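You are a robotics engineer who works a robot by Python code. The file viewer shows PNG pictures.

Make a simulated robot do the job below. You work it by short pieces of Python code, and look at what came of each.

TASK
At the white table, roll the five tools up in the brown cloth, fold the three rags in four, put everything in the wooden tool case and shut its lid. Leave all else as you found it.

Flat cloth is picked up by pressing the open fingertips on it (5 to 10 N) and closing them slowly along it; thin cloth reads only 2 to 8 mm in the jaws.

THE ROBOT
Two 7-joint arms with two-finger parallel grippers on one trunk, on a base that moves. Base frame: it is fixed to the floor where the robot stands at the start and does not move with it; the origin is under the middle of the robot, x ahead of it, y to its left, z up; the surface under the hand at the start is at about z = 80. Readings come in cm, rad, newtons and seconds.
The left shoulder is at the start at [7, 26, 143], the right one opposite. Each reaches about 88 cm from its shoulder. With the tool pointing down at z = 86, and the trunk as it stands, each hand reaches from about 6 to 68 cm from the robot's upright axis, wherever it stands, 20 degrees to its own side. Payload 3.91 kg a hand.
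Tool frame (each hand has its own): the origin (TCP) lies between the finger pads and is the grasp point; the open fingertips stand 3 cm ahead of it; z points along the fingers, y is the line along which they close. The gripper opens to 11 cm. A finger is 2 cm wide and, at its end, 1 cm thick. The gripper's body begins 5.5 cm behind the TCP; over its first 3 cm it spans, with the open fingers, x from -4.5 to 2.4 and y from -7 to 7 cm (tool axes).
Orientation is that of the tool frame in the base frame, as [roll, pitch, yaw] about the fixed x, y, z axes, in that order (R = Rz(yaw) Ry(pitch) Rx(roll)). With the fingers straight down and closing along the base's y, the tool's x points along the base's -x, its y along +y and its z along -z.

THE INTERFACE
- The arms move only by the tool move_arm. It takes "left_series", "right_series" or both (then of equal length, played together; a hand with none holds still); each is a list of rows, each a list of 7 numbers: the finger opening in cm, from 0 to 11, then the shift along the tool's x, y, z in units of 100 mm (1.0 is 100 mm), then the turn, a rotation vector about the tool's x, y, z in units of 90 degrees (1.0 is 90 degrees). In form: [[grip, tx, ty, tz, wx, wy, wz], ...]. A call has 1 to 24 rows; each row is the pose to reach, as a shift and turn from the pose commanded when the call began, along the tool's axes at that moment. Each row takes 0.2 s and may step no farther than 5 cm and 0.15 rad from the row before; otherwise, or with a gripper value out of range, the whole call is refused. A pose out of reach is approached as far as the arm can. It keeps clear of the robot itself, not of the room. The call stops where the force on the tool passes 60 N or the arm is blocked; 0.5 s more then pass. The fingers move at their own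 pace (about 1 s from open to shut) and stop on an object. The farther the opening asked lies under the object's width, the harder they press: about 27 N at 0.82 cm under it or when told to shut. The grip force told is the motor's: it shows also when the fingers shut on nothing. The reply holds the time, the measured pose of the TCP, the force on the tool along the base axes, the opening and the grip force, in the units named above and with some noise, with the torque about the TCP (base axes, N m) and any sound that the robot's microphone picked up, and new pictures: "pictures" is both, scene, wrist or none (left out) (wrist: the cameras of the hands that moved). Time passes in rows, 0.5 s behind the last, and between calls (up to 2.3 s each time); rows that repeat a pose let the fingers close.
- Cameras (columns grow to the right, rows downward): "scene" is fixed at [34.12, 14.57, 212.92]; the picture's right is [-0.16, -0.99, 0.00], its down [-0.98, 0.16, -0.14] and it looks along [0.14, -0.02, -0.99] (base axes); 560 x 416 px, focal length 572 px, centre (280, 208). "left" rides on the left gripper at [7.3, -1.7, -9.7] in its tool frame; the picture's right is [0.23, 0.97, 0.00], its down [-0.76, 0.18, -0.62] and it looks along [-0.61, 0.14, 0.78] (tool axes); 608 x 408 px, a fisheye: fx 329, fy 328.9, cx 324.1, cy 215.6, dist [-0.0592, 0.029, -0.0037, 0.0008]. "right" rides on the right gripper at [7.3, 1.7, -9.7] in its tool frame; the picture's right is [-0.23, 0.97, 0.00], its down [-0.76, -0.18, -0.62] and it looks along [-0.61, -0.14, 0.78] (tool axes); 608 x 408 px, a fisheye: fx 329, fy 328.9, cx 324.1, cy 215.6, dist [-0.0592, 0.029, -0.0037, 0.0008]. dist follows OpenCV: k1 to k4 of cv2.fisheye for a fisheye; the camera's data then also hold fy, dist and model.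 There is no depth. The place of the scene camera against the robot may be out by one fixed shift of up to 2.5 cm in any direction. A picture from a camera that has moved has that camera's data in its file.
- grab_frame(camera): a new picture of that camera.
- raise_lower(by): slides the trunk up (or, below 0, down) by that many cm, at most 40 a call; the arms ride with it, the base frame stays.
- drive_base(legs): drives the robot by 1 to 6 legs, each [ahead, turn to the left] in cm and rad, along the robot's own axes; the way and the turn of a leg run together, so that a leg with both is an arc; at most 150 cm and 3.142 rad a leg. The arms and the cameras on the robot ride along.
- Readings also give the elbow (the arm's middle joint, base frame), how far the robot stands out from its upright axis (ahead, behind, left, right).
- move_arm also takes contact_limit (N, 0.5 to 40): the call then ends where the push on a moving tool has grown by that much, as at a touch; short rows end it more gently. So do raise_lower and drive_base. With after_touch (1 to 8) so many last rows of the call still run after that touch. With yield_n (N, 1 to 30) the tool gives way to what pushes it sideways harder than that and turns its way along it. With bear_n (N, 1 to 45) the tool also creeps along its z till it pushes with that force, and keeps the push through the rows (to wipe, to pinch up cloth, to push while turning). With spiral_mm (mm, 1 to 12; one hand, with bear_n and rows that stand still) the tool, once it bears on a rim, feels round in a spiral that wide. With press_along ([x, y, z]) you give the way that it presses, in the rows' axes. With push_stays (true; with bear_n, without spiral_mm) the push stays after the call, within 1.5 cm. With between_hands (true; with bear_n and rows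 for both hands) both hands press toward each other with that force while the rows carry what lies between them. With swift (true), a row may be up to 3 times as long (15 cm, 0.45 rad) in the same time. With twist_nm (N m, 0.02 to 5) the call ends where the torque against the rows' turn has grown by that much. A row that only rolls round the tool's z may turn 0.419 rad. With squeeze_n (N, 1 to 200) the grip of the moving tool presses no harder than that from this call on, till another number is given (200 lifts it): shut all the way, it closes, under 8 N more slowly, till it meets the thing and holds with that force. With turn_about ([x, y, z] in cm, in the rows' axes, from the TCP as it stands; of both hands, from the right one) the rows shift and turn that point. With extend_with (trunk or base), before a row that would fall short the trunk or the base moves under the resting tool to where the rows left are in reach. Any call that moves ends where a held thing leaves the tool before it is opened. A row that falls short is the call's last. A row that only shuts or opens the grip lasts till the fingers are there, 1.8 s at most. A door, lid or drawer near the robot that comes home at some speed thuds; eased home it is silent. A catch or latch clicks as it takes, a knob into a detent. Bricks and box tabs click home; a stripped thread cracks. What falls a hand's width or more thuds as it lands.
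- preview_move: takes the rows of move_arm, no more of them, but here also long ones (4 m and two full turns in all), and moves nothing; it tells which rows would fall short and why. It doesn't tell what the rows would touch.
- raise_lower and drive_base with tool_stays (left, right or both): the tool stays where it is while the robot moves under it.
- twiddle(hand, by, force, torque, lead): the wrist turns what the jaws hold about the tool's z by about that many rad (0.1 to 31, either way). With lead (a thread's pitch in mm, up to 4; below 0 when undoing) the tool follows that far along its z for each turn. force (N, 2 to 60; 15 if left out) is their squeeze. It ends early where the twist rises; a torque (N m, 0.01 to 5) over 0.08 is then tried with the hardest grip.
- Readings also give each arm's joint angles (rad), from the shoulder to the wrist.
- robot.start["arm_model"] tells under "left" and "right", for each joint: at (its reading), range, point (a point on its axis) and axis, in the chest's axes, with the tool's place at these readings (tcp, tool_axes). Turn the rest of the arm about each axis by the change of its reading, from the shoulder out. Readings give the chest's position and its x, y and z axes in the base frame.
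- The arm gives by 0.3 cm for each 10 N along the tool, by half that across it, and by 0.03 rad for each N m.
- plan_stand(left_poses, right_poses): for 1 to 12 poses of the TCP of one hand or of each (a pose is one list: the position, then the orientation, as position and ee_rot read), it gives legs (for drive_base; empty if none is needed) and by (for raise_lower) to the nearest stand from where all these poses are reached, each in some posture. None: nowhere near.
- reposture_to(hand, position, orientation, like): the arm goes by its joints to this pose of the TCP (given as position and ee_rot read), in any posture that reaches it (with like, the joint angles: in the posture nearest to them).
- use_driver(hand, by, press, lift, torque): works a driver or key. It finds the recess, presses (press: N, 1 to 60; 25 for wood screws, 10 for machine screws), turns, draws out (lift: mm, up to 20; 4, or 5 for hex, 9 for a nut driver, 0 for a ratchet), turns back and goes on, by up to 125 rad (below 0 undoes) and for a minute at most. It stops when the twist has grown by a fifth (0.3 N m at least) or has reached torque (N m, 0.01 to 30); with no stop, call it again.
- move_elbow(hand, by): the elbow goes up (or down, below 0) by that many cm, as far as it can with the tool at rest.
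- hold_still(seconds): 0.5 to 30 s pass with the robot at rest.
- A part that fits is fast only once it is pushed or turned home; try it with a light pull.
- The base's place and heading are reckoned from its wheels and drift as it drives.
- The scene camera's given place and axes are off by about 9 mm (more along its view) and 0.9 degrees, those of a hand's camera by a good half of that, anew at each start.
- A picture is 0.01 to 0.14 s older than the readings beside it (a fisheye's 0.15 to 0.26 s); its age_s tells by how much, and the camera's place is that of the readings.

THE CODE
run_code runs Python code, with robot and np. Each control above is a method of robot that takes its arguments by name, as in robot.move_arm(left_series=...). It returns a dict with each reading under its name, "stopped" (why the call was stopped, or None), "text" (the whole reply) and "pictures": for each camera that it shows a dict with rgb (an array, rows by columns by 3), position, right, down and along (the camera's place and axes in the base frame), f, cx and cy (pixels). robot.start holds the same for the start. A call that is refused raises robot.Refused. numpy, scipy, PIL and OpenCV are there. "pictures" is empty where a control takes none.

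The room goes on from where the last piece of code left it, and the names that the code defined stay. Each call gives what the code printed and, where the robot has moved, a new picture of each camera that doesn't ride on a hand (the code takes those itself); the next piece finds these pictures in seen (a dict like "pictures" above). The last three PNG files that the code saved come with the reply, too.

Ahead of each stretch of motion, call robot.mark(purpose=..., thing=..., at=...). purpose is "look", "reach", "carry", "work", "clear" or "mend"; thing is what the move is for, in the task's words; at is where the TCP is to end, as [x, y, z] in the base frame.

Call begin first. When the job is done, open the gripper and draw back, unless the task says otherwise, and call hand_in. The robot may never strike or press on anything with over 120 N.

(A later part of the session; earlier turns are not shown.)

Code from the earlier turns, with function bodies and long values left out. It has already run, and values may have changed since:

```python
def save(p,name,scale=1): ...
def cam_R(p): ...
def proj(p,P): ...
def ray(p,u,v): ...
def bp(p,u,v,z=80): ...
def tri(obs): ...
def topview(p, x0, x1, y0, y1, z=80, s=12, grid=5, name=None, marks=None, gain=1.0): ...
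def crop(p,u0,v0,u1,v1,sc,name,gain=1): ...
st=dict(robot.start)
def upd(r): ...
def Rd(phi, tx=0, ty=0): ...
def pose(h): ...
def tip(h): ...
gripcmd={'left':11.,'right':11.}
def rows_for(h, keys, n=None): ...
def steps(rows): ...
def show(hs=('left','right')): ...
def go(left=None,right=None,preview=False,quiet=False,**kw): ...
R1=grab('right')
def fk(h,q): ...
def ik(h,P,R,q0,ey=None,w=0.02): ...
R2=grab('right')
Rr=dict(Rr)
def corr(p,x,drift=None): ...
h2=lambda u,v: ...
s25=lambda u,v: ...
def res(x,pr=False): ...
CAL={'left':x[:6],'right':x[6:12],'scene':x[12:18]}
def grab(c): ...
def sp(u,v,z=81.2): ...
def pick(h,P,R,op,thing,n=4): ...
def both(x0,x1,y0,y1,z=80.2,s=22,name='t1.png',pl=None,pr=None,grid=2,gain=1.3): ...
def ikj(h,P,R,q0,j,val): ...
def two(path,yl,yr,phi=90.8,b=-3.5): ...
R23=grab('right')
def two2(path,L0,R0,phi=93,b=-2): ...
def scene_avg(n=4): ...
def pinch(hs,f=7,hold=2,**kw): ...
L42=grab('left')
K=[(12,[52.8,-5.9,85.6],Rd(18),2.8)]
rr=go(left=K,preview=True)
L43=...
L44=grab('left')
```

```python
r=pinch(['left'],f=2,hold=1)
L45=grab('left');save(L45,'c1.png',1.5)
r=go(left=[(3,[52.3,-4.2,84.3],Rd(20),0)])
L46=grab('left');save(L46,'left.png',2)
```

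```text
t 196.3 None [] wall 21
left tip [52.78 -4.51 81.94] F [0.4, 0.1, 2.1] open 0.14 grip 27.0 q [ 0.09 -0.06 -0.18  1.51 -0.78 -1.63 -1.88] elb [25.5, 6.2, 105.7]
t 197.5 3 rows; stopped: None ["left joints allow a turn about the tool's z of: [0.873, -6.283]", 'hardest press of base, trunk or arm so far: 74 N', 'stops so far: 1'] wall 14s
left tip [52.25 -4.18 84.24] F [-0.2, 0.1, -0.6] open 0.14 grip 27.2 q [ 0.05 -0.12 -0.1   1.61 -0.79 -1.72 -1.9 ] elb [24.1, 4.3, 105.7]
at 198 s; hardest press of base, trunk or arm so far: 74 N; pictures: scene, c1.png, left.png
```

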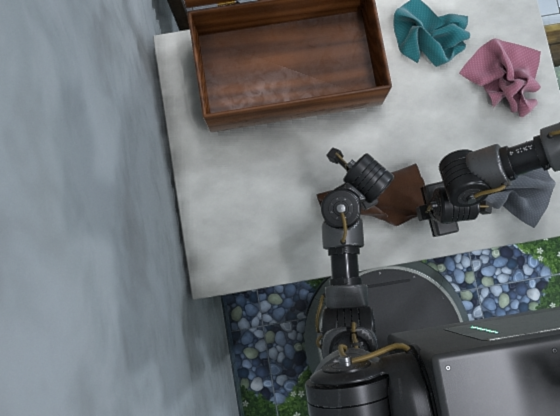

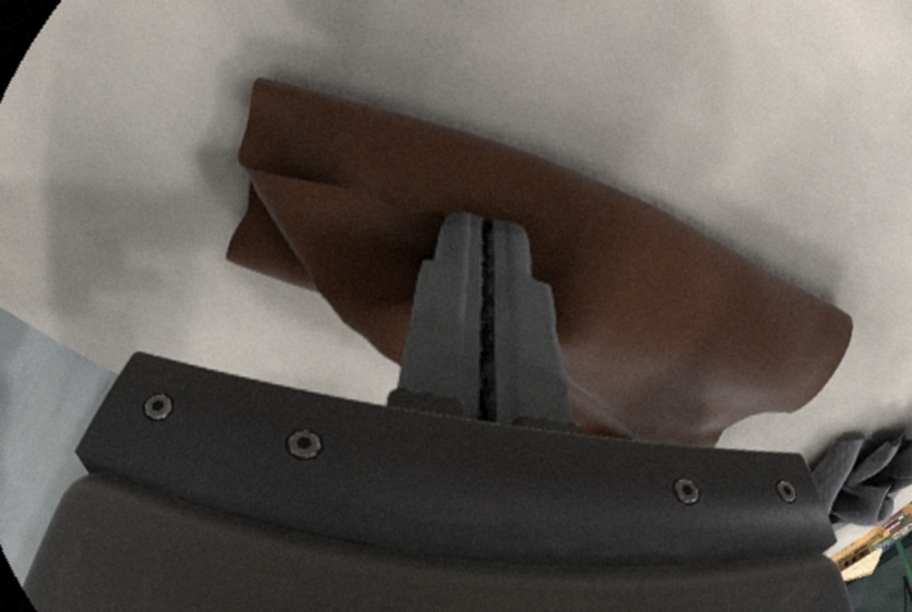

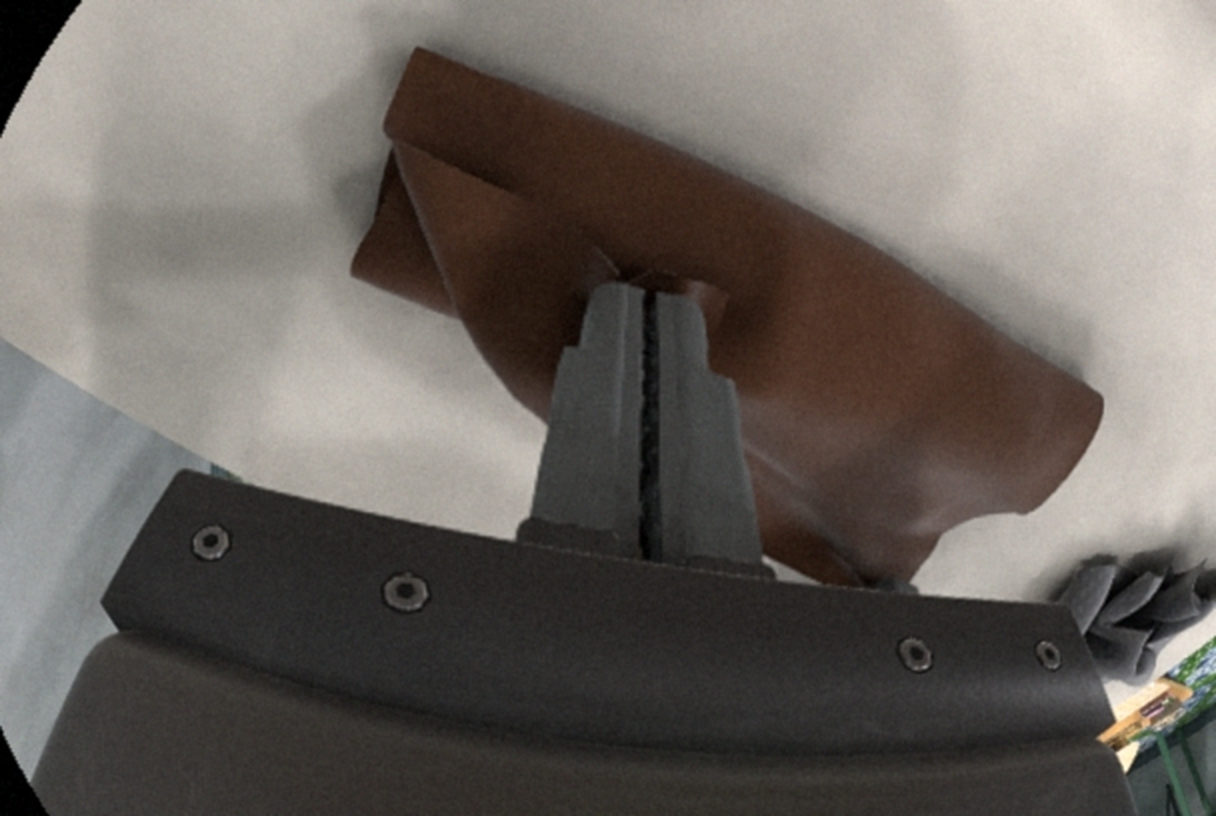

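```python
robot.mark(purpose='mend',thing='brown cloth, left corner',at=[43.3,1.2,84])
K=dict(left=[(4,[49.5,-2.5,86.3],Rd(42),0),(9,[45.5,0,84.8],Rd(76),0),(13,[43.6,1.2,81.2],Rd(97),0),(14,[43.3,1.2,80.9],Rd(97),0)],right=[(9,[45.8,-20.3,81.3],Rd(276,2),0),(14,[45.0,-20.2,80.9],Rd(277,2),0)])
rr=go(**K,preview=True)
if 'every' in rr['text']:
    r=go(**K)
    L47=grab('left');R47=grab('right');save(L47,'left.png',1.5);save(R47,'right.png',1.5)
    S6=scene_avg();topview(S6,38,64,-28,8,z=81.5,s=24,grid=2,name='t1.png',gain=1.6,marks=[tip('left'),tip('right')])
```

```text
14 rows [(np.float64(1.26), np.float64(0.126)), (np.float64(0.24), np.float64(0.004))] every row is in reach
t 200.8 14 rows; stopped: None ["left joints allow a turn about the tool's z of: [2.793, -5.061]", "right joints allow a turn about the tool's z of: [2.094, -4.712]", 'hardest press of base, trunk or arm so far: 74 N', 'stops so far: 1'] wall 50s
left tip [43.42  1.18 80.88] F [0.1, -0.4, 0.4] open 0.14 grip 27.1 q [-0.21  0.04 -0.21  1.8  -0.36 -1.59 -0.89] elb [14.1, 10.0, 105.4]
right tip [ 44.98 -20.19  80.86] F [-0.1, 0.4, 0.1] open 0.18 grip 26.7 q [ 1.03 -0.01 -2.13  1.52 -0.99 -0.55  1.41] elb [50.8, -39.9, 122.2]
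at 201 s; hardest press of base, trunk or arm so far: 74 N; pictures: scene, left.png, right.png, t1.png
```

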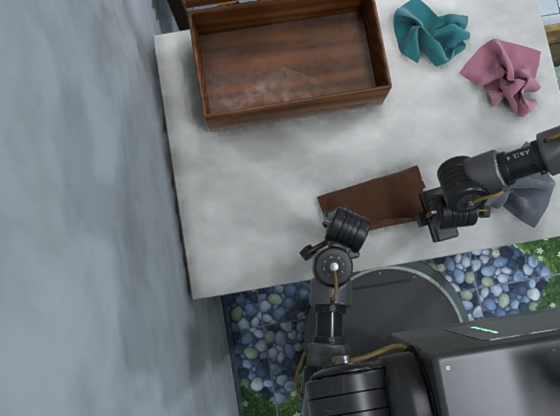

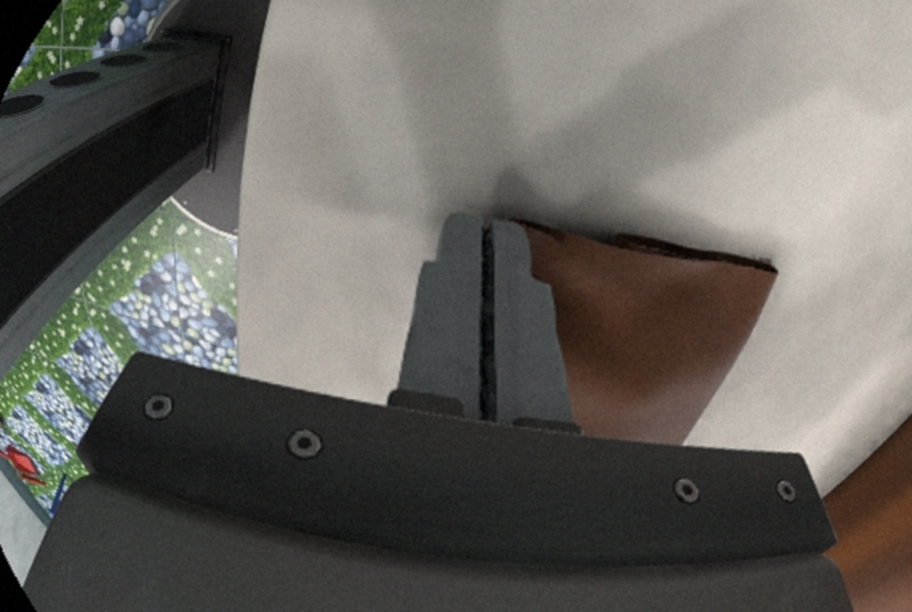

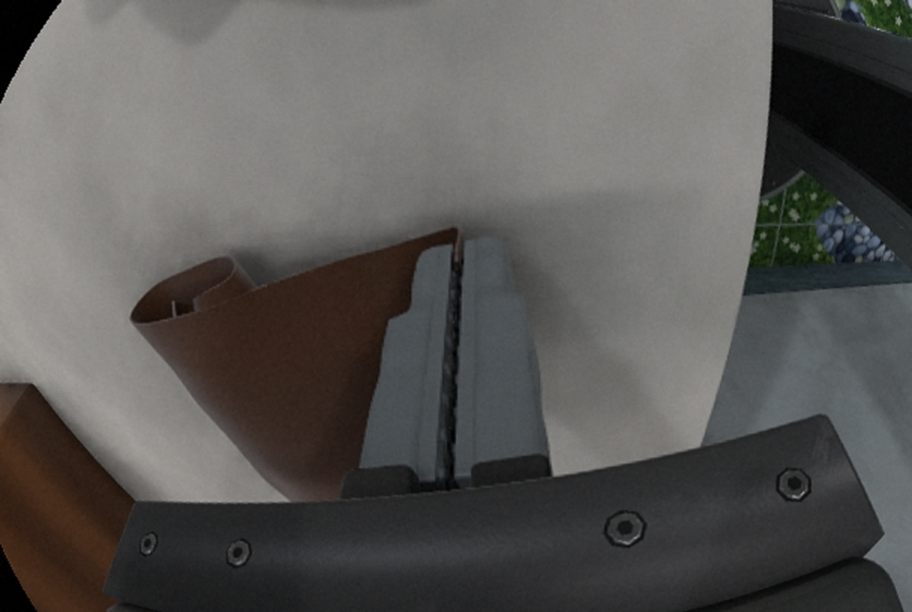

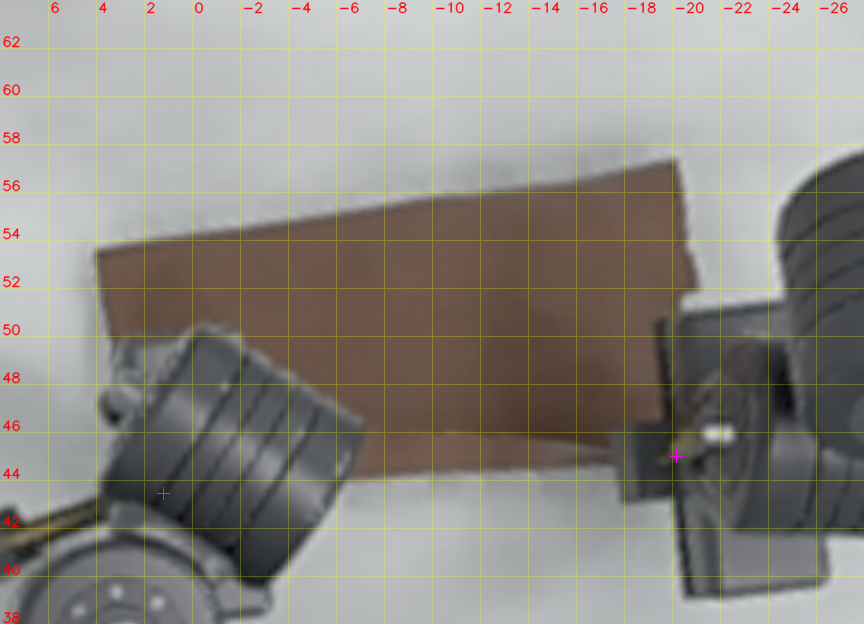

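```python
robot.mark(purpose='clear',thing='brown cloth',at=[43.5,-9.5,84])
r=go(left=[(1,None,None,1.6),(3,[42.6,1.1,81.0],None,2.2)],right=[(1,None,None,1.6),(3,[44.2,-20.3,81.0],None,2.2)],quiet=True)
robot.mark(purpose='reach',thing='tool roll, both ends',at=[52.5,-8.6,88])
K=dict(left=[(3,[42.6,1.1,84],None,2.2),(9,[50.6,2.0,85.3],Rd(98.7),7.8)],right=[(3,[44.2,-20.3,84],None,2.2),(9,[54.1,-19.2,85.3],Rd(278.7),7.8)])
rr=go(**K,preview=True)
if 'every' in rr['text']:
    r=go(**K)
    L48=grab('left');R48=grab('right');save(L48,'left.png',1.5);save(R48,'right.png',1.5);both(40,62,-26,8,pl=L48,pr=R48,z=81,gain=1.8,s=23)
```

```text
t 202.5 3 rows; stopped: None ["left joints allow a turn about the tool's z of: [2.793, -5.061]", "right joints allow a turn about the tool's z of: [2.094, -4.712]", 'hardest press of base, trunk or arm so far: 74 N', 'stops so far: 1'] wall 21s
9 rows [(np.float64(1.87), np.float64(0.008)), (np.float64(2.34), np.float64(0.011))] every row is in reach
t 204.8 9 rows; stopped: None ["left joints allow a turn about the tool's z of: [1.571, -4.887]", "right joints allow a turn about the tool's z of: [2.094, -4.538]", 'hardest press of base, trunk or arm so far: 74 N', 'stops so far: 1'] wall 13s
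left tip [50.55  1.97 85.3 ] F [-0.6, 0.1, -0.5] open 7.78 grip 0.1 q [-0.05 -0.06 -0.08  1.78 -0.35 -1.75 -1.  ] elb [20.2, 6.7, 105.1]
right tip [ 54.15 -19.19  85.37] F [0.0, 0.2, -0.3] open 7.79 grip 0.0 q [ 1.17 -0.02 -2.04  1.36 -1.03 -0.3   1.24] elb [53.4, -39.5, 126.9]
at 205 s; hardest press of base, trunk or arm so far: 74 N; pictures: scene, left.png, right.png, t1.png
```

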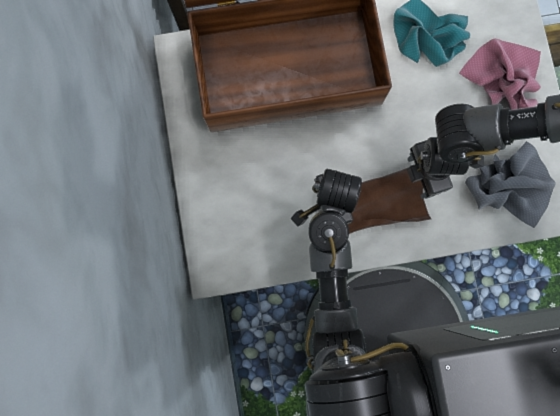

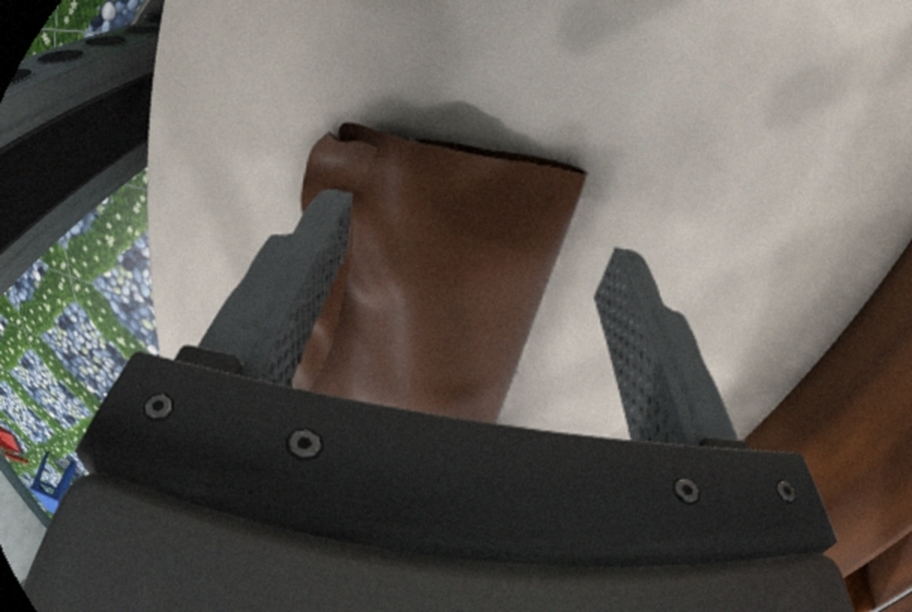

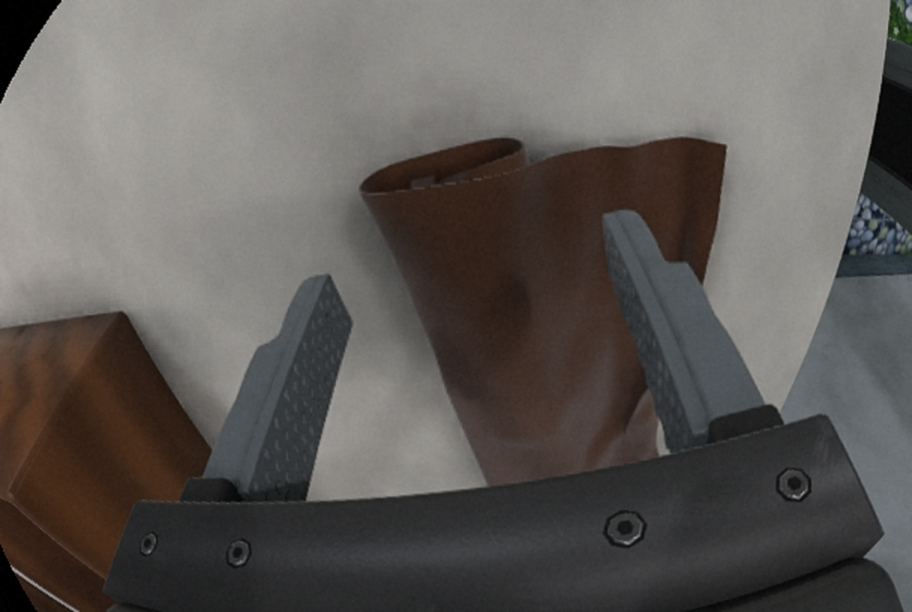

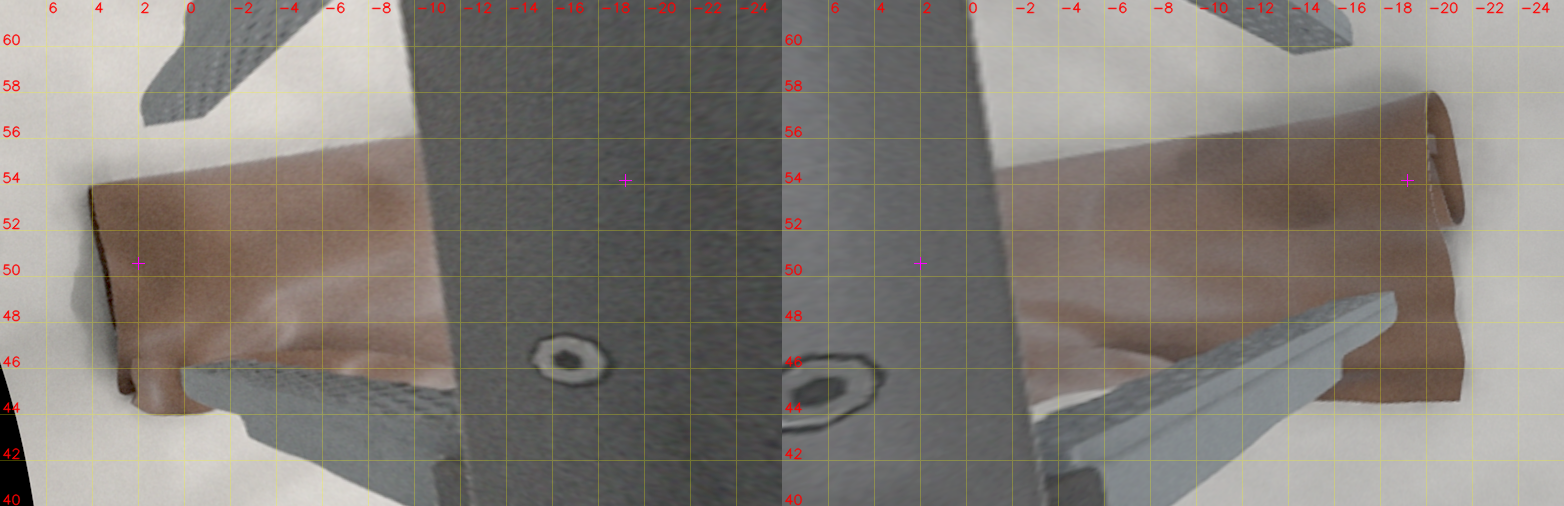

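```python
r=go(left=[(2,[51.4,2.1,83.5],Rd(98.7),6.2),(6,[51.4,2.1,80.5],None,6.2)],right=[(2,[54.8,-19.1,83.8],Rd(278.7),6.6),(6,[54.8,-19.1,80.4],None,6.6)])
L49=grab('left');R49=grab('right');both(40,62,-26,8,pl=L49,pr=R49,z=81,gain=1.8,s=23)
r=pinch(['left','right'],f=3,hold=1)
L50=grab('left');R50=grab('right');save(L50,'left.png',1.5);save(R50,'right.png',1.5)
```

```text
t 206.5 6 rows; stopped: None ["left joints allow a turn about the tool's z of: [2.967, -5.411]", "right joints allow a turn about the tool's z of: [4.014, -4.363]", 'hardest press of base, trunk or arm so far: 74 N', 'stops so far: 1'] wall 9s
left tip [51.39  2.14 80.51] F [-0.3, -0.3, -0.1] open 6.18 grip 0.0 q [-0.02 -0.   -0.13  1.6  -0.34 -1.59 -0.96] elb [21.4, 8.6, 105.1]
right tip [ 54.78 -19.13  80.33] F [0.1, -0.2, 0.3] open 6.59 grip 0.1 q [ 1.08 -0.07 -2.09  1.14 -0.95 -0.26  1.1 ] elb [51.5, -37.7, 123.8]
t 216.9 None [] wall 101
left tip [51.4   2.07 80.23] F [-0.3, -0.7, 2.7] open 0.45 grip 27.6 q [-0.02  0.   -0.14  1.59 -0.33 -1.58 -0.95] elb [21.4, 8.7, 105.1]
right tip [ 54.68 -19.09  80.13] F [0.1, 0.5, 2.9] open 0.51 grip 4.1 q [ 1.07 -0.07 -2.08  1.13 -0.95 -0.26  1.09] elb [51.3, -37.6, 123.6]
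at 217 s; hardest press of base, trunk or arm so far: 74 N; pictures: scene, t1.png, left.png, right.png
```

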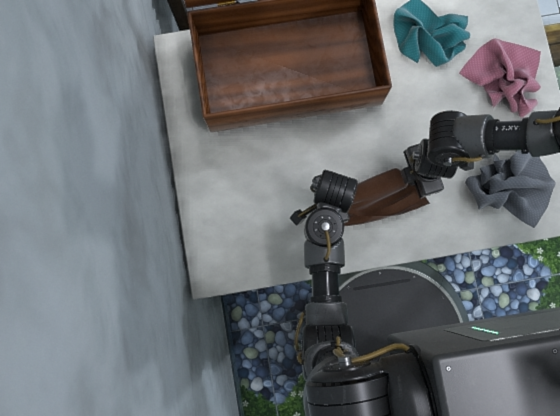

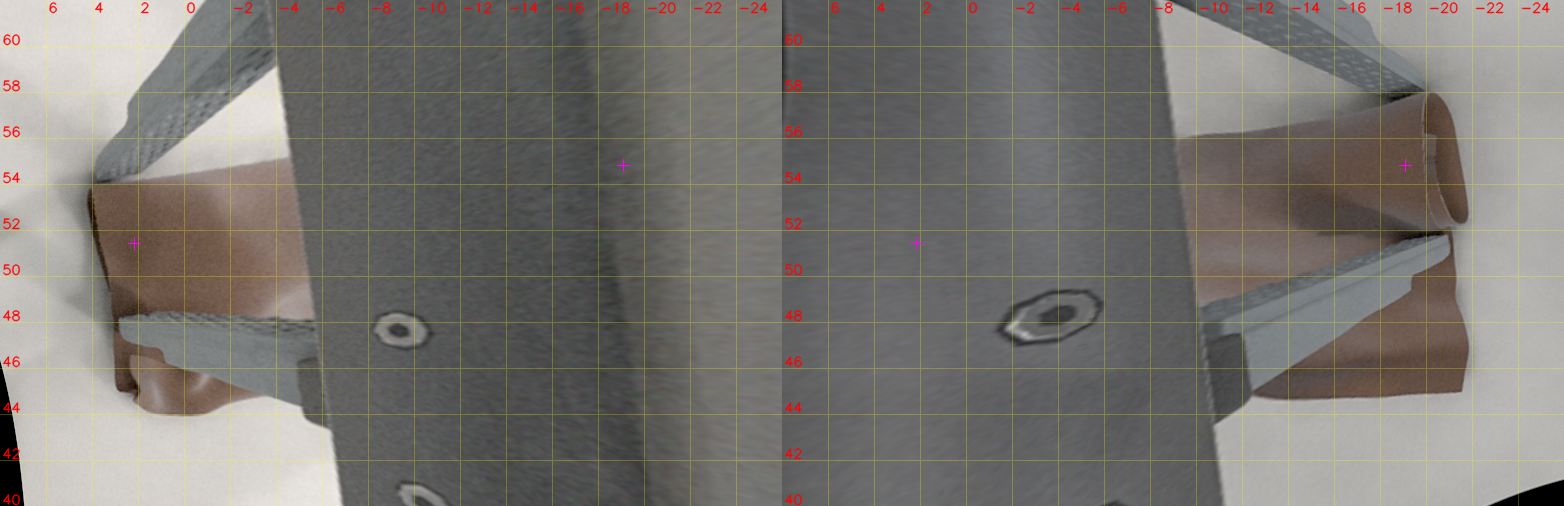

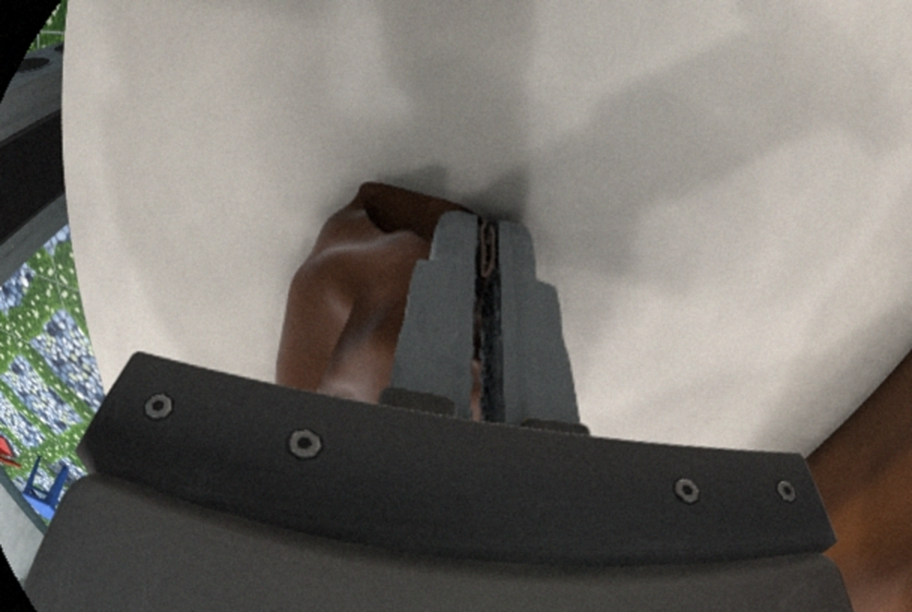

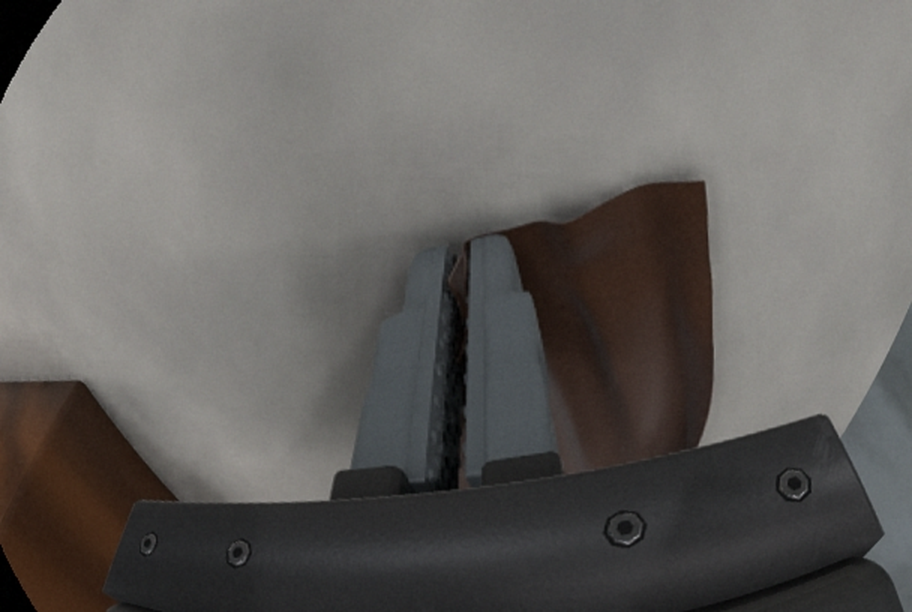

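```python
r=upd(robot.move_arm(right_series=[[0,0,0,0,0,0,0]]*2,squeeze_n=25));print(r['stopped'],st['time']);show(['right'])
```

```text
None 217.4
right tip [ 54.68 -19.09  80.13] F [0.0, 0.6, 2.9] open 0.51 grip 4.7 q [ 1.07 -0.07 -2.08  1.13 -0.95 -0.26  1.09] elb [51.3, -37.6, 123.6]
at 217 s; hardest press of base, trunk or arm so far: 74 N; pictures: scene
```

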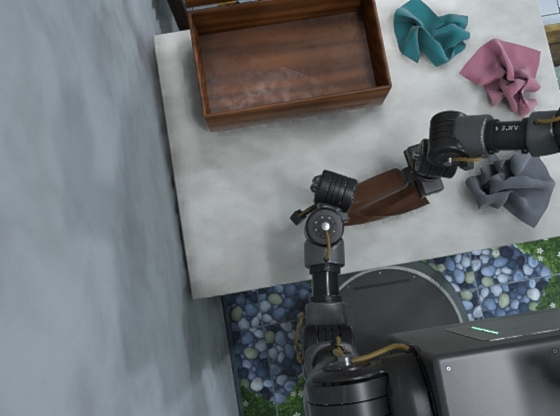

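```python
r=upd(robot.move_arm(right_series=[[1.3,0,0,-0.02,0,0,0],[1.3,0,0,-0.02,0,0,0],[0,0,0,-0.02,0,0,0],[0,0,0,-0.02,0,0,0]],squeeze_n=200));print(r['stopped'],st['time']);show(['right'])
R51=grab('right');save(R51,'right.png',1.5)
```

```text
None 223.1
right tip [ 54.67 -19.09  80.16] F [0.2, 0.7, 0.5] open 0.48 grip 6.6 q [ 1.07 -0.07 -2.08  1.13 -0.95 -0.26  1.09] elb [51.3, -37.7, 123.6]
at 223 s; hardest press of base, trunk or arm so far: 74 N; pictures: scene, right.png
```

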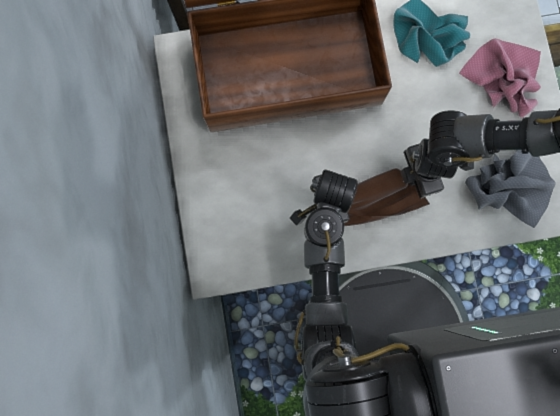

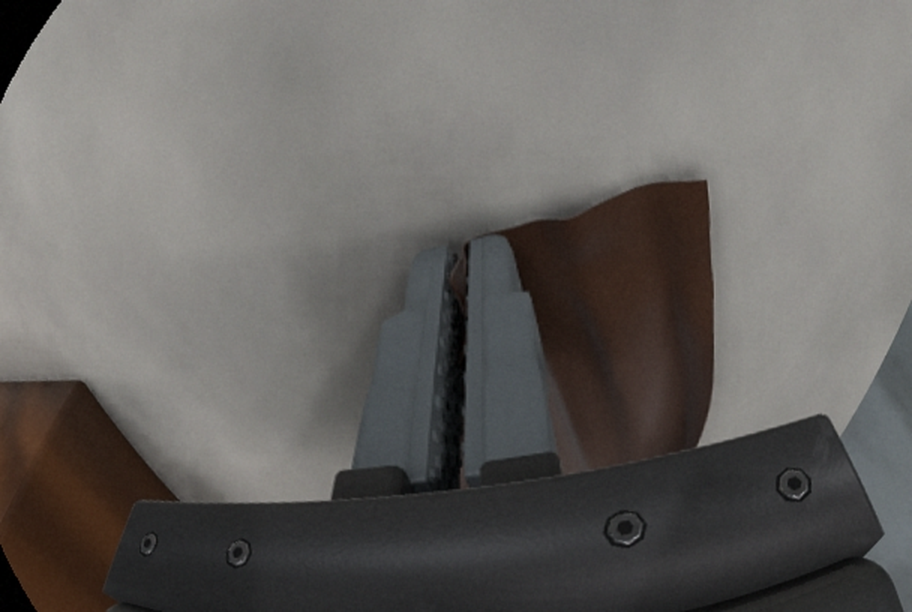

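```python
gripcmd['right']=0
robot.mark(purpose='work',thing='tool roll, last turn',at=[55,-7,88])
r=go(left=[(6,[53,3.2,85],Rd(97,4),0)],right=[(6,[55.6,-17.5,85],Rd(277,4,2),0)])
L52=grab('left');R52=grab('right');save(L52,'left.png',1.5);save(R52,'right.png',1.5)
KA=dict(left=[(4,[58,6.5,89],Rd(94,8),0),(10,[67,11.2,89.8],Rd(90,10),0)],right=[(4,[59.4,-14.2,89],Rd(274,8,4),0),(10,[67,-9.6,89.8],Rd(270,10,7),0)])
KB=dict(left=[(3,[65.5,11.2,87.3],None,0),(7,[62.5,11.2,84.3],Rd(90,6),0),(11,[59.8,11.2,82],Rd(90,2),0),(14,[58.6,11.2,80.9],Rd(90,0),0)],right=[(3,[65.5,-9.6,87.3],None,0),(7,[62.5,-9.6,84.3],Rd(270,8,7),0),(11,[59.8,-9.6,82],Rd(270,6,7),0),(14,[58.6,-9.6,80.9],Rd(270,4,7),0)])
rr=go(**{h:KA[h]+[(k[0]+10,)+k[1:] for k in KB[h]] for h in KA},preview=True)
```

```text
t 224.8 6 rows; stopped: None ["left joints allow a turn about the tool's z of: [2.618, -5.236]", "right joints allow a turn about the tool's z of: [4.363, -4.538]", 'hardest press of base, trunk or arm so far: 74 N', 'stops so far: 1'] wall 23s
left tip [53.09  3.25 84.83] F [-0.1, -0.1, -1.0] open 0.45 grip 26.8 q [-0.02 -0.03 -0.06  1.75 -0.38 -1.66 -1.03] elb [21.1, 7.7, 105.1]
right tip [ 55.64 -17.48  85.  ] F [-0.1, 0.0, -0.5] open 0.46 grip 5.9 q [ 1.14 -0.03 -2.01  1.33 -1.   -0.38  1.23] elb [52.9, -39.1, 126.1]
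24 rows [(np.float64(2.21), np.float64(0.023)), (np.float64(1.93), np.float64(0.027))] every row is in reach
at 225 s; hardest press of base, trunk or arm so far: 74 N; pictures: scene, left.png, right.png
```

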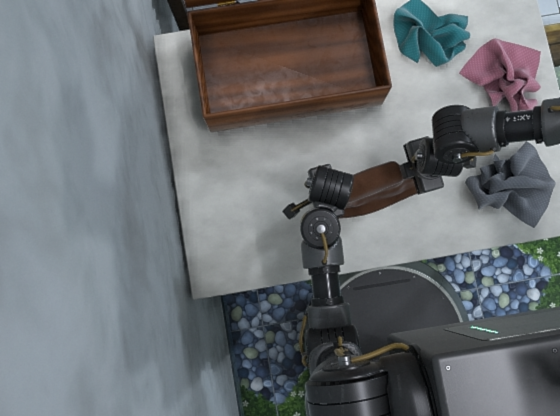

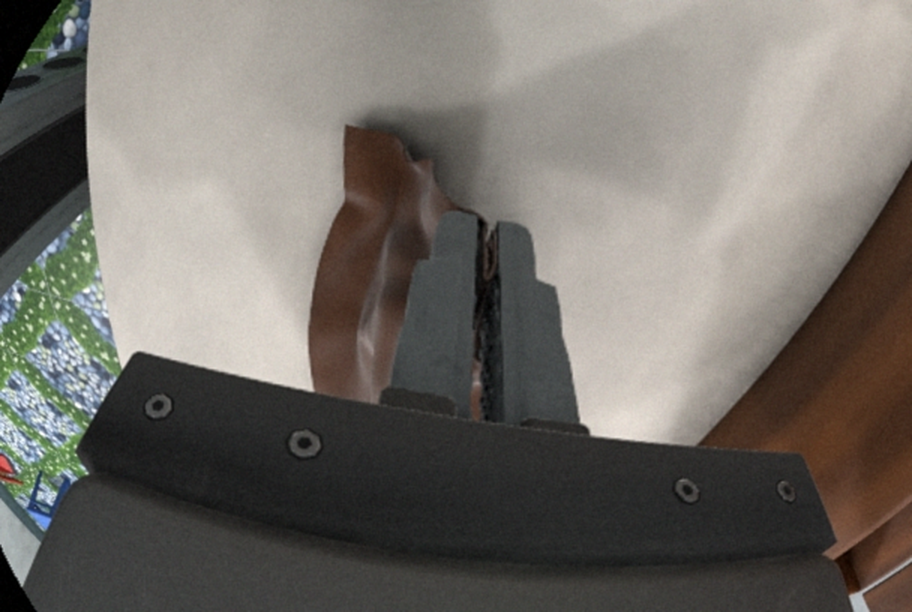

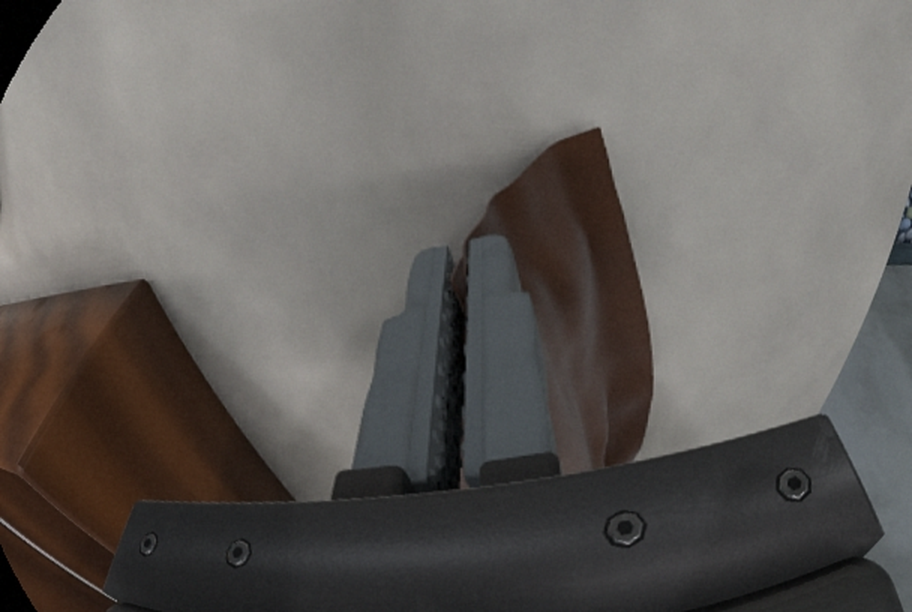

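```python
robot.mark(purpose='work',thing='tool roll, last turn',at=[66.5,0.8,92.8])
r=go(**KA)
L53=grab('left');R53=grab('right');save(L53,'left.png',1.5);save(R53,'right.png',1.5)
```

```text
t 227.5 10 rows; stopped: None ["left joints allow a turn about the tool's z of: [2.618, -5.76]", "right joints allow a turn about the tool's z of: [3.142, -4.538]", 'hardest press of base, trunk or arm so far: 74 N', 'stops so far: 1'] wall 24s
left tip [66.9 11.3 89.8] F [-0.2, -0.2, -0.3] open 0.43 grip 26.8 q [ 0.29  0.    0.16  1.51 -0.44 -1.63 -1.29] elb [32.8, 9.6, 107.7]
right tip [67.   -9.62 89.82] F [-0.2, 0.5, -0.5] open 0.46 grip 5.8 q [ 1.21 -0.21 -1.94  0.9  -0.94 -0.22  1.12] elb [52.8, -32.2, 129.1]
at 228 s; hardest press of base, trunk or arm so far: 74 N; pictures: scene, left.png, right.png
```

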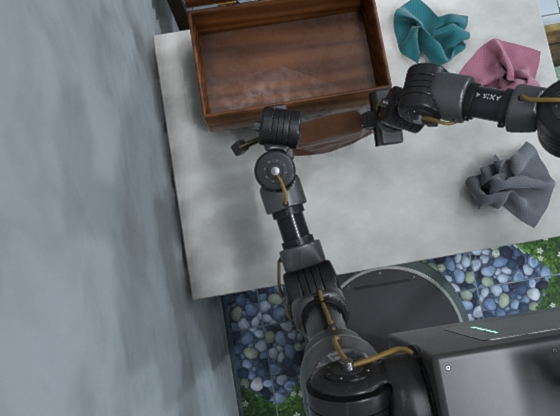

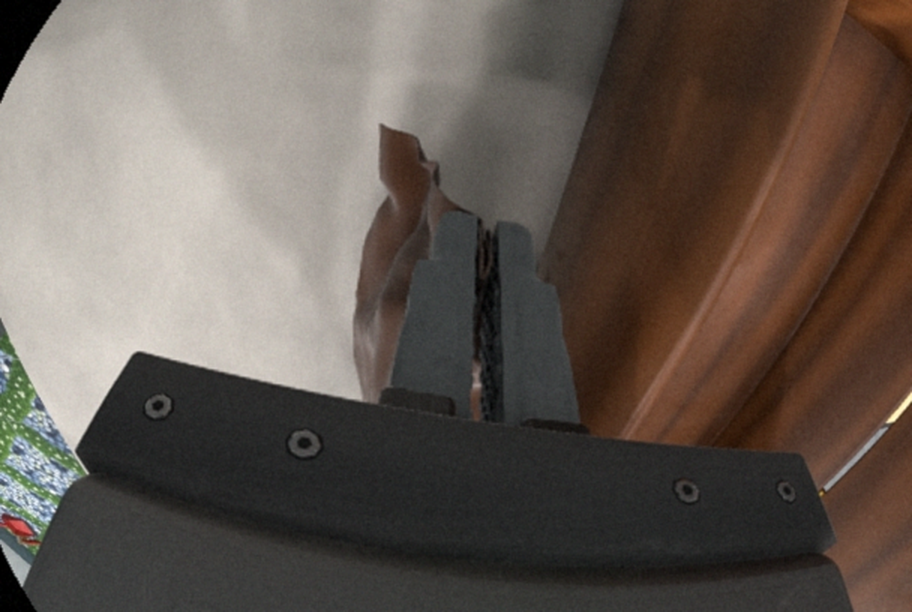

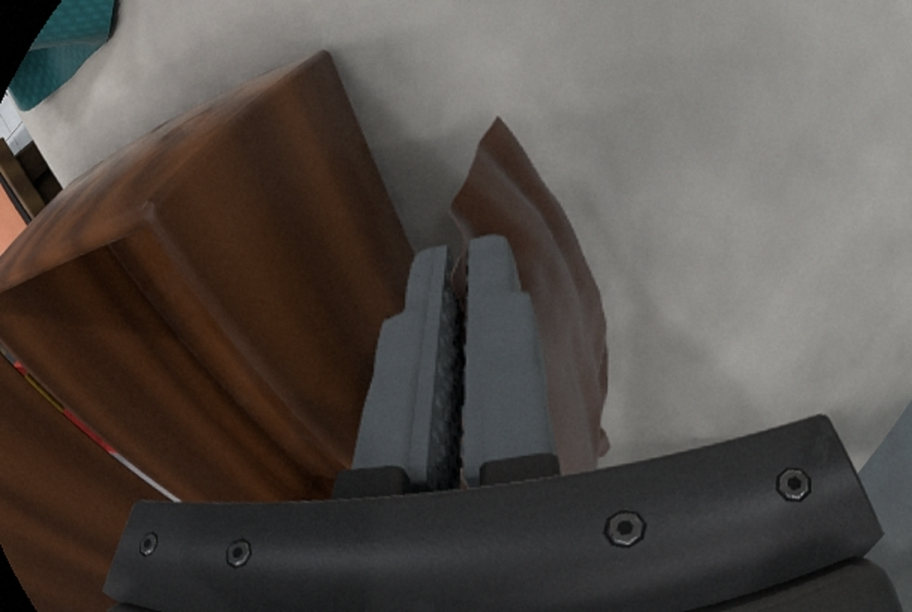

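```python
pB=[(3,66.3,86.8,10),(7,63.5,84.9,8),(11,60.7,83.2,5),(15,58.3,81.7,2),(18,57.2,80.9,0)]
KB=dict(left=[(t,[x,11.2,z],Rd(90,a),0) for t,x,z,a in pB],right=[(t,[x,-9.6,z],Rd(270,4+a*.6,7),0) for t,x,z,a in pB])
rr=go(**KB,preview=True)
if 'every' in rr['text']:
    robot.mark(purpose='work',thing='tool roll, last turn',at=[57.2,0.8,83.9])
    r=go(**KB)
    L54=grab('left');R54=grab('right');save(L54,'left.png',1.5);save(R54,'right.png',1.5)
    S6=scene_avg();topview(S6,46,72,-18,18,z=81.5,s=24,grid=2,name='t1.png',gain=1.6,marks=[tip('left'),tip('right')])
```

```text
18 rows [(np.float64(1.18), np.float64(0.014)), (np.float64(1.19), np.float64(0.008))] every row is in reach
t 231.8 18 rows; stopped: None ["left joints allow a turn about the tool's z of: [3.491, -4.014]", "right joints allow a turn about the tool's z of: [2.967, -4.538]", 'hardest press of base, trunk or arm so far: 74 N', 'stops so far: 1'] wall 52s
left tip [57.24 11.15 80.96] F [-0.2, -0.3, 0.2] open 0.43 grip 27.6 q [ 0.13  0.01  0.14  1.45 -0.45 -1.58 -1.26] elb [26.9, 10.1, 105.8]
right tip [57.18 -9.6  80.92] F [0.1, 0.0, -0.5] open 0.46 grip 5.9 q [ 1.02 -0.21 -2.    0.92 -0.86 -0.26  1.14] elb [49.5, -32.3, 122.8]
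at 232 s; hardest press of base, trunk or arm so far: 74 N; pictures: scene, left.png, right.png, t1.png
```

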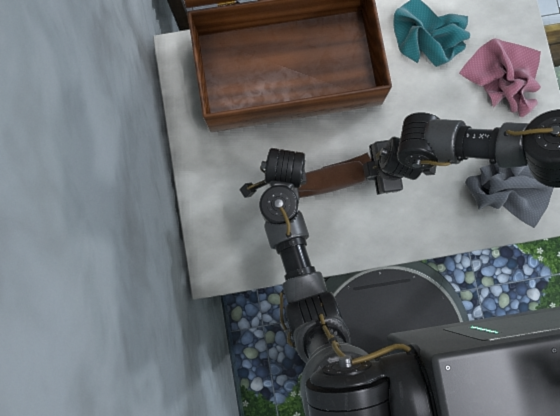

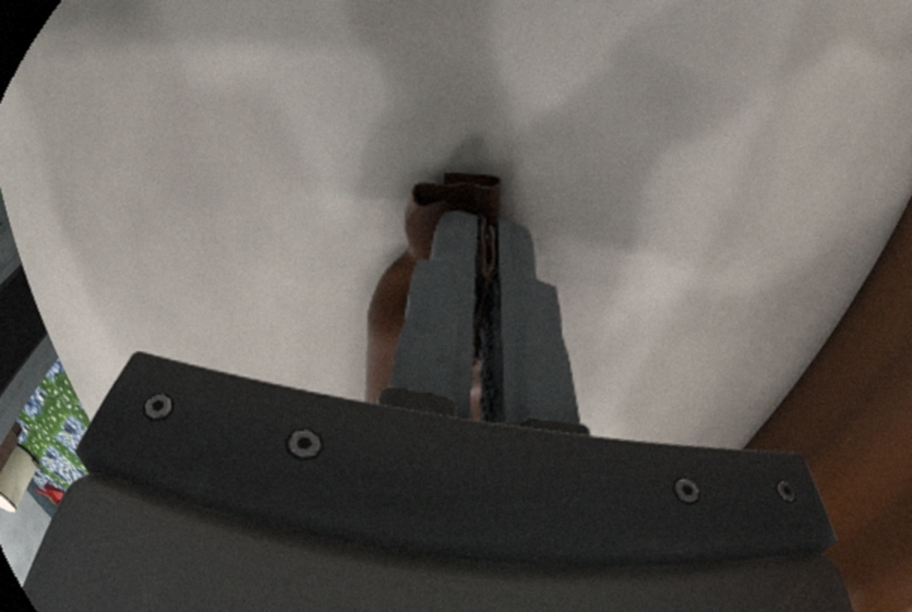

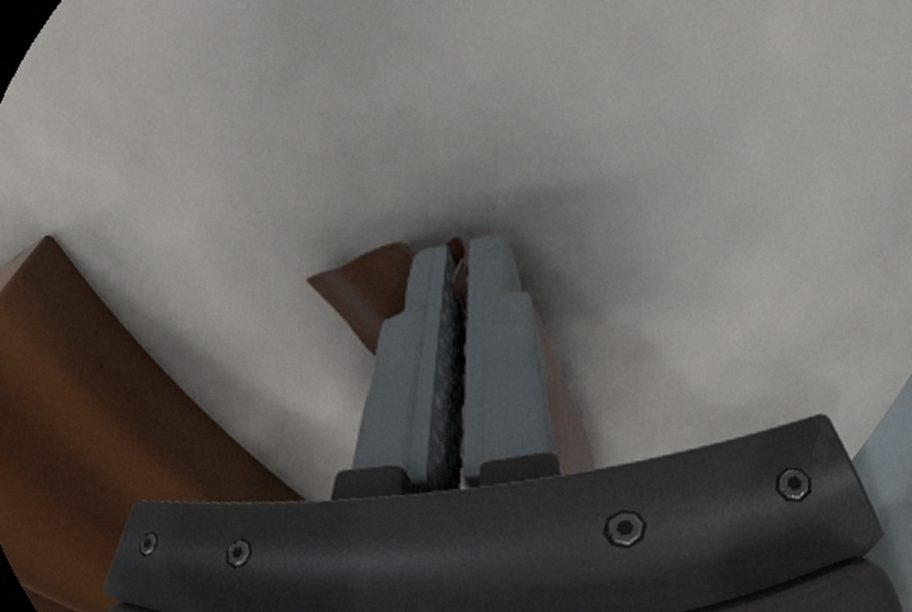

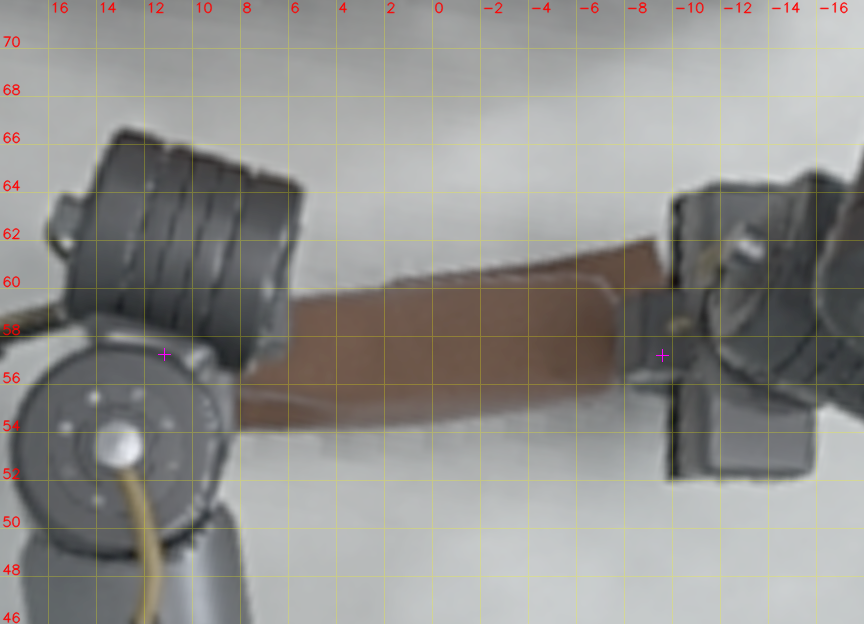

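```python
r=go(left=[(4,[55.0,11.3,80.8],None,0)],right=[(4,[55.6,-9.7,80.8],None,0)],quiet=True)
robot.mark(purpose='clear',thing='tool roll',at=[55,0.8,90])
r=go(left=[(1,None,None,2.0),(3,[55.0,11.3,81.2],None,4.0),(7,[55.0,13.5,87],None,4.0)],right=[(1,None,None,2.0),(3,[55.6,-9.7,81.2],None,4.0),(7,[55.6,-13.5,87],None,4.0)])
L55=grab('left');R55=grab('right');save(L55,'left.png',1.5);save(R55,'right.png',1.5)
S6=scene_avg();topview(S6,46,72,-18,18,z=81.5,s=24,grid=2,name='t1.png',gain=1.6,marks=[tip('left'),tip('right')])
```

```text
t 233.1 4 rows; stopped: None ["left joints allow a turn about the tool's z of: [3.491, -5.934]", "right joints allow a turn about the tool's z of: [2.967, -4.538]", 'hardest press of base, trunk or arm so far: 74 N', 'stops so far: 1'] wall 16s
t 239.8 7 rows; stopped: None ["left joints allow a turn about the tool's z of: [1.92, -1.047]", "right joints allow a turn about the tool's z of: [2.618, -4.712]", 'hardest press of base, trunk or arm so far: 74 N', 'stops so far: 1'] wall 70s
left tip [54.98 13.53 86.95] F [-0.1, -0.3, 0.0] open 4.0 grip 0.1 q [ 0.1  -0.09  0.34  1.71 -0.51 -1.8  -1.41] elb [25.6, 6.9, 105.6]
right tip [ 55.63 -13.54  86.96] F [0.3, 0.5, -0.3] open 4.02 grip 0.0 q [ 1.14 -0.03 -1.93  1.34 -0.99 -0.38  1.33] elb [52.9, -38.7, 126.1]
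at 240 s; hardest press of base, trunk or arm so far: 74 N; pictures: scene, left.png, right.png, t1.png
```

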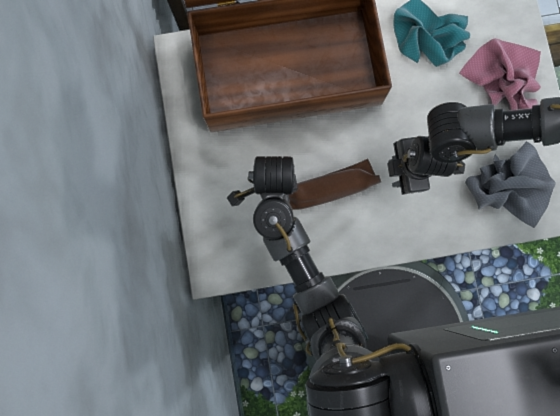

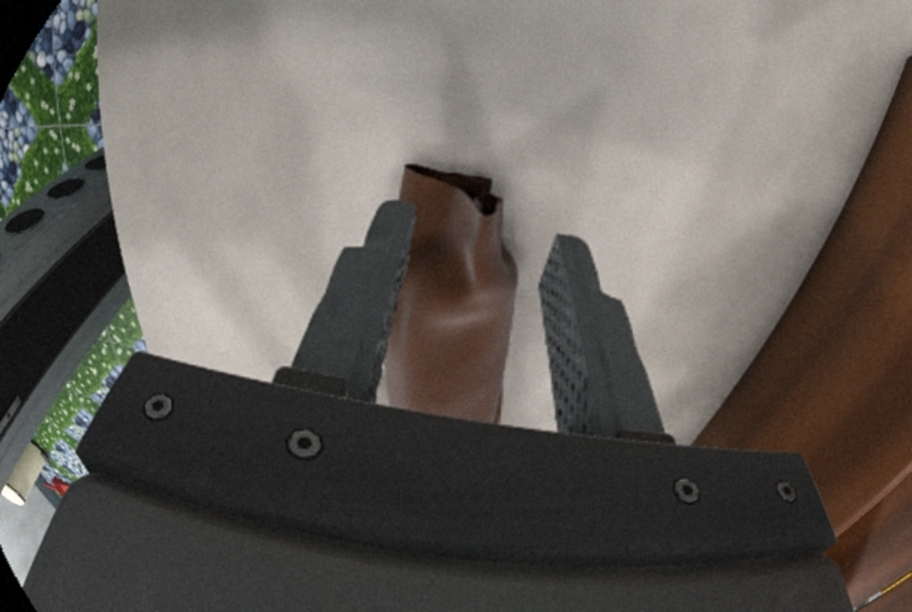

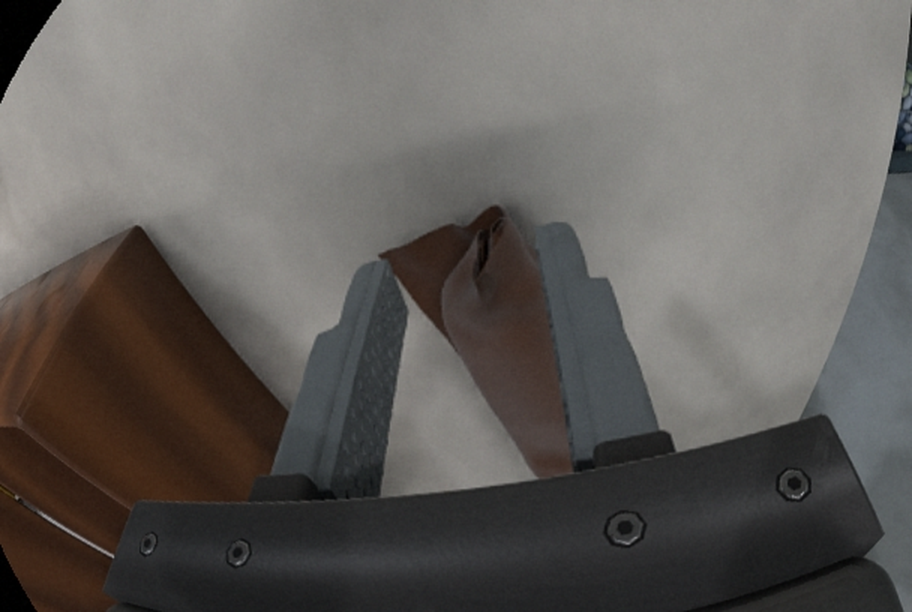

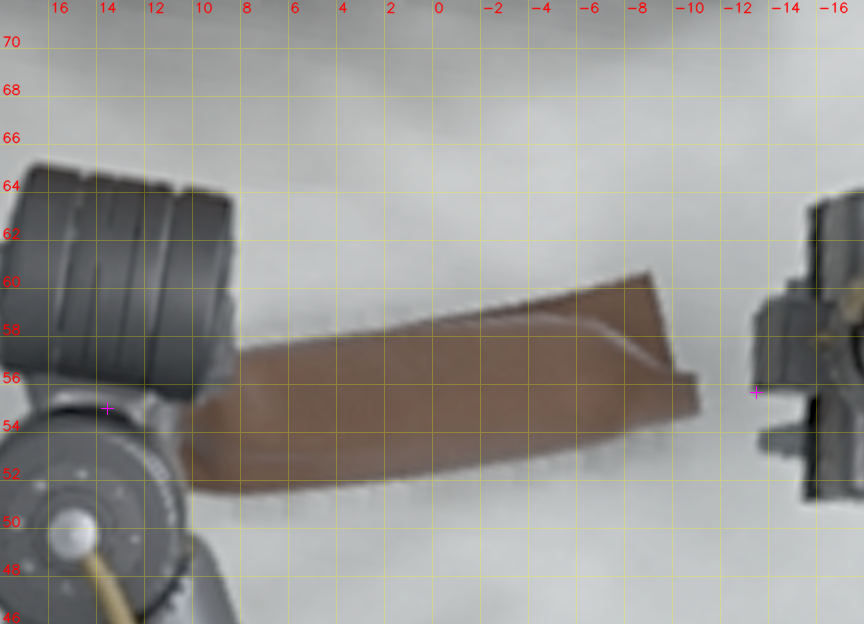

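```python
S7=scene_avg(8)
topview(S7,34,64,-58,-28,z=81,s=32,grid=2,name='t1.png',gain=1.4)
Rrc=corr(Rr,CAL['right']);R1c=corr(R1,CAL['right']);R2c=corr(R2,CAL['right'])
crop(Rr,15,10,145,170,6.5,'c1.png',1.5);crop(R23,70,0,330,175,4.5,'c2.png',1.5)
```

```text
at 240 s; hardest press of base, trunk or arm so far: 74 N; pictures: t1.png, c1.png, c2.png
```

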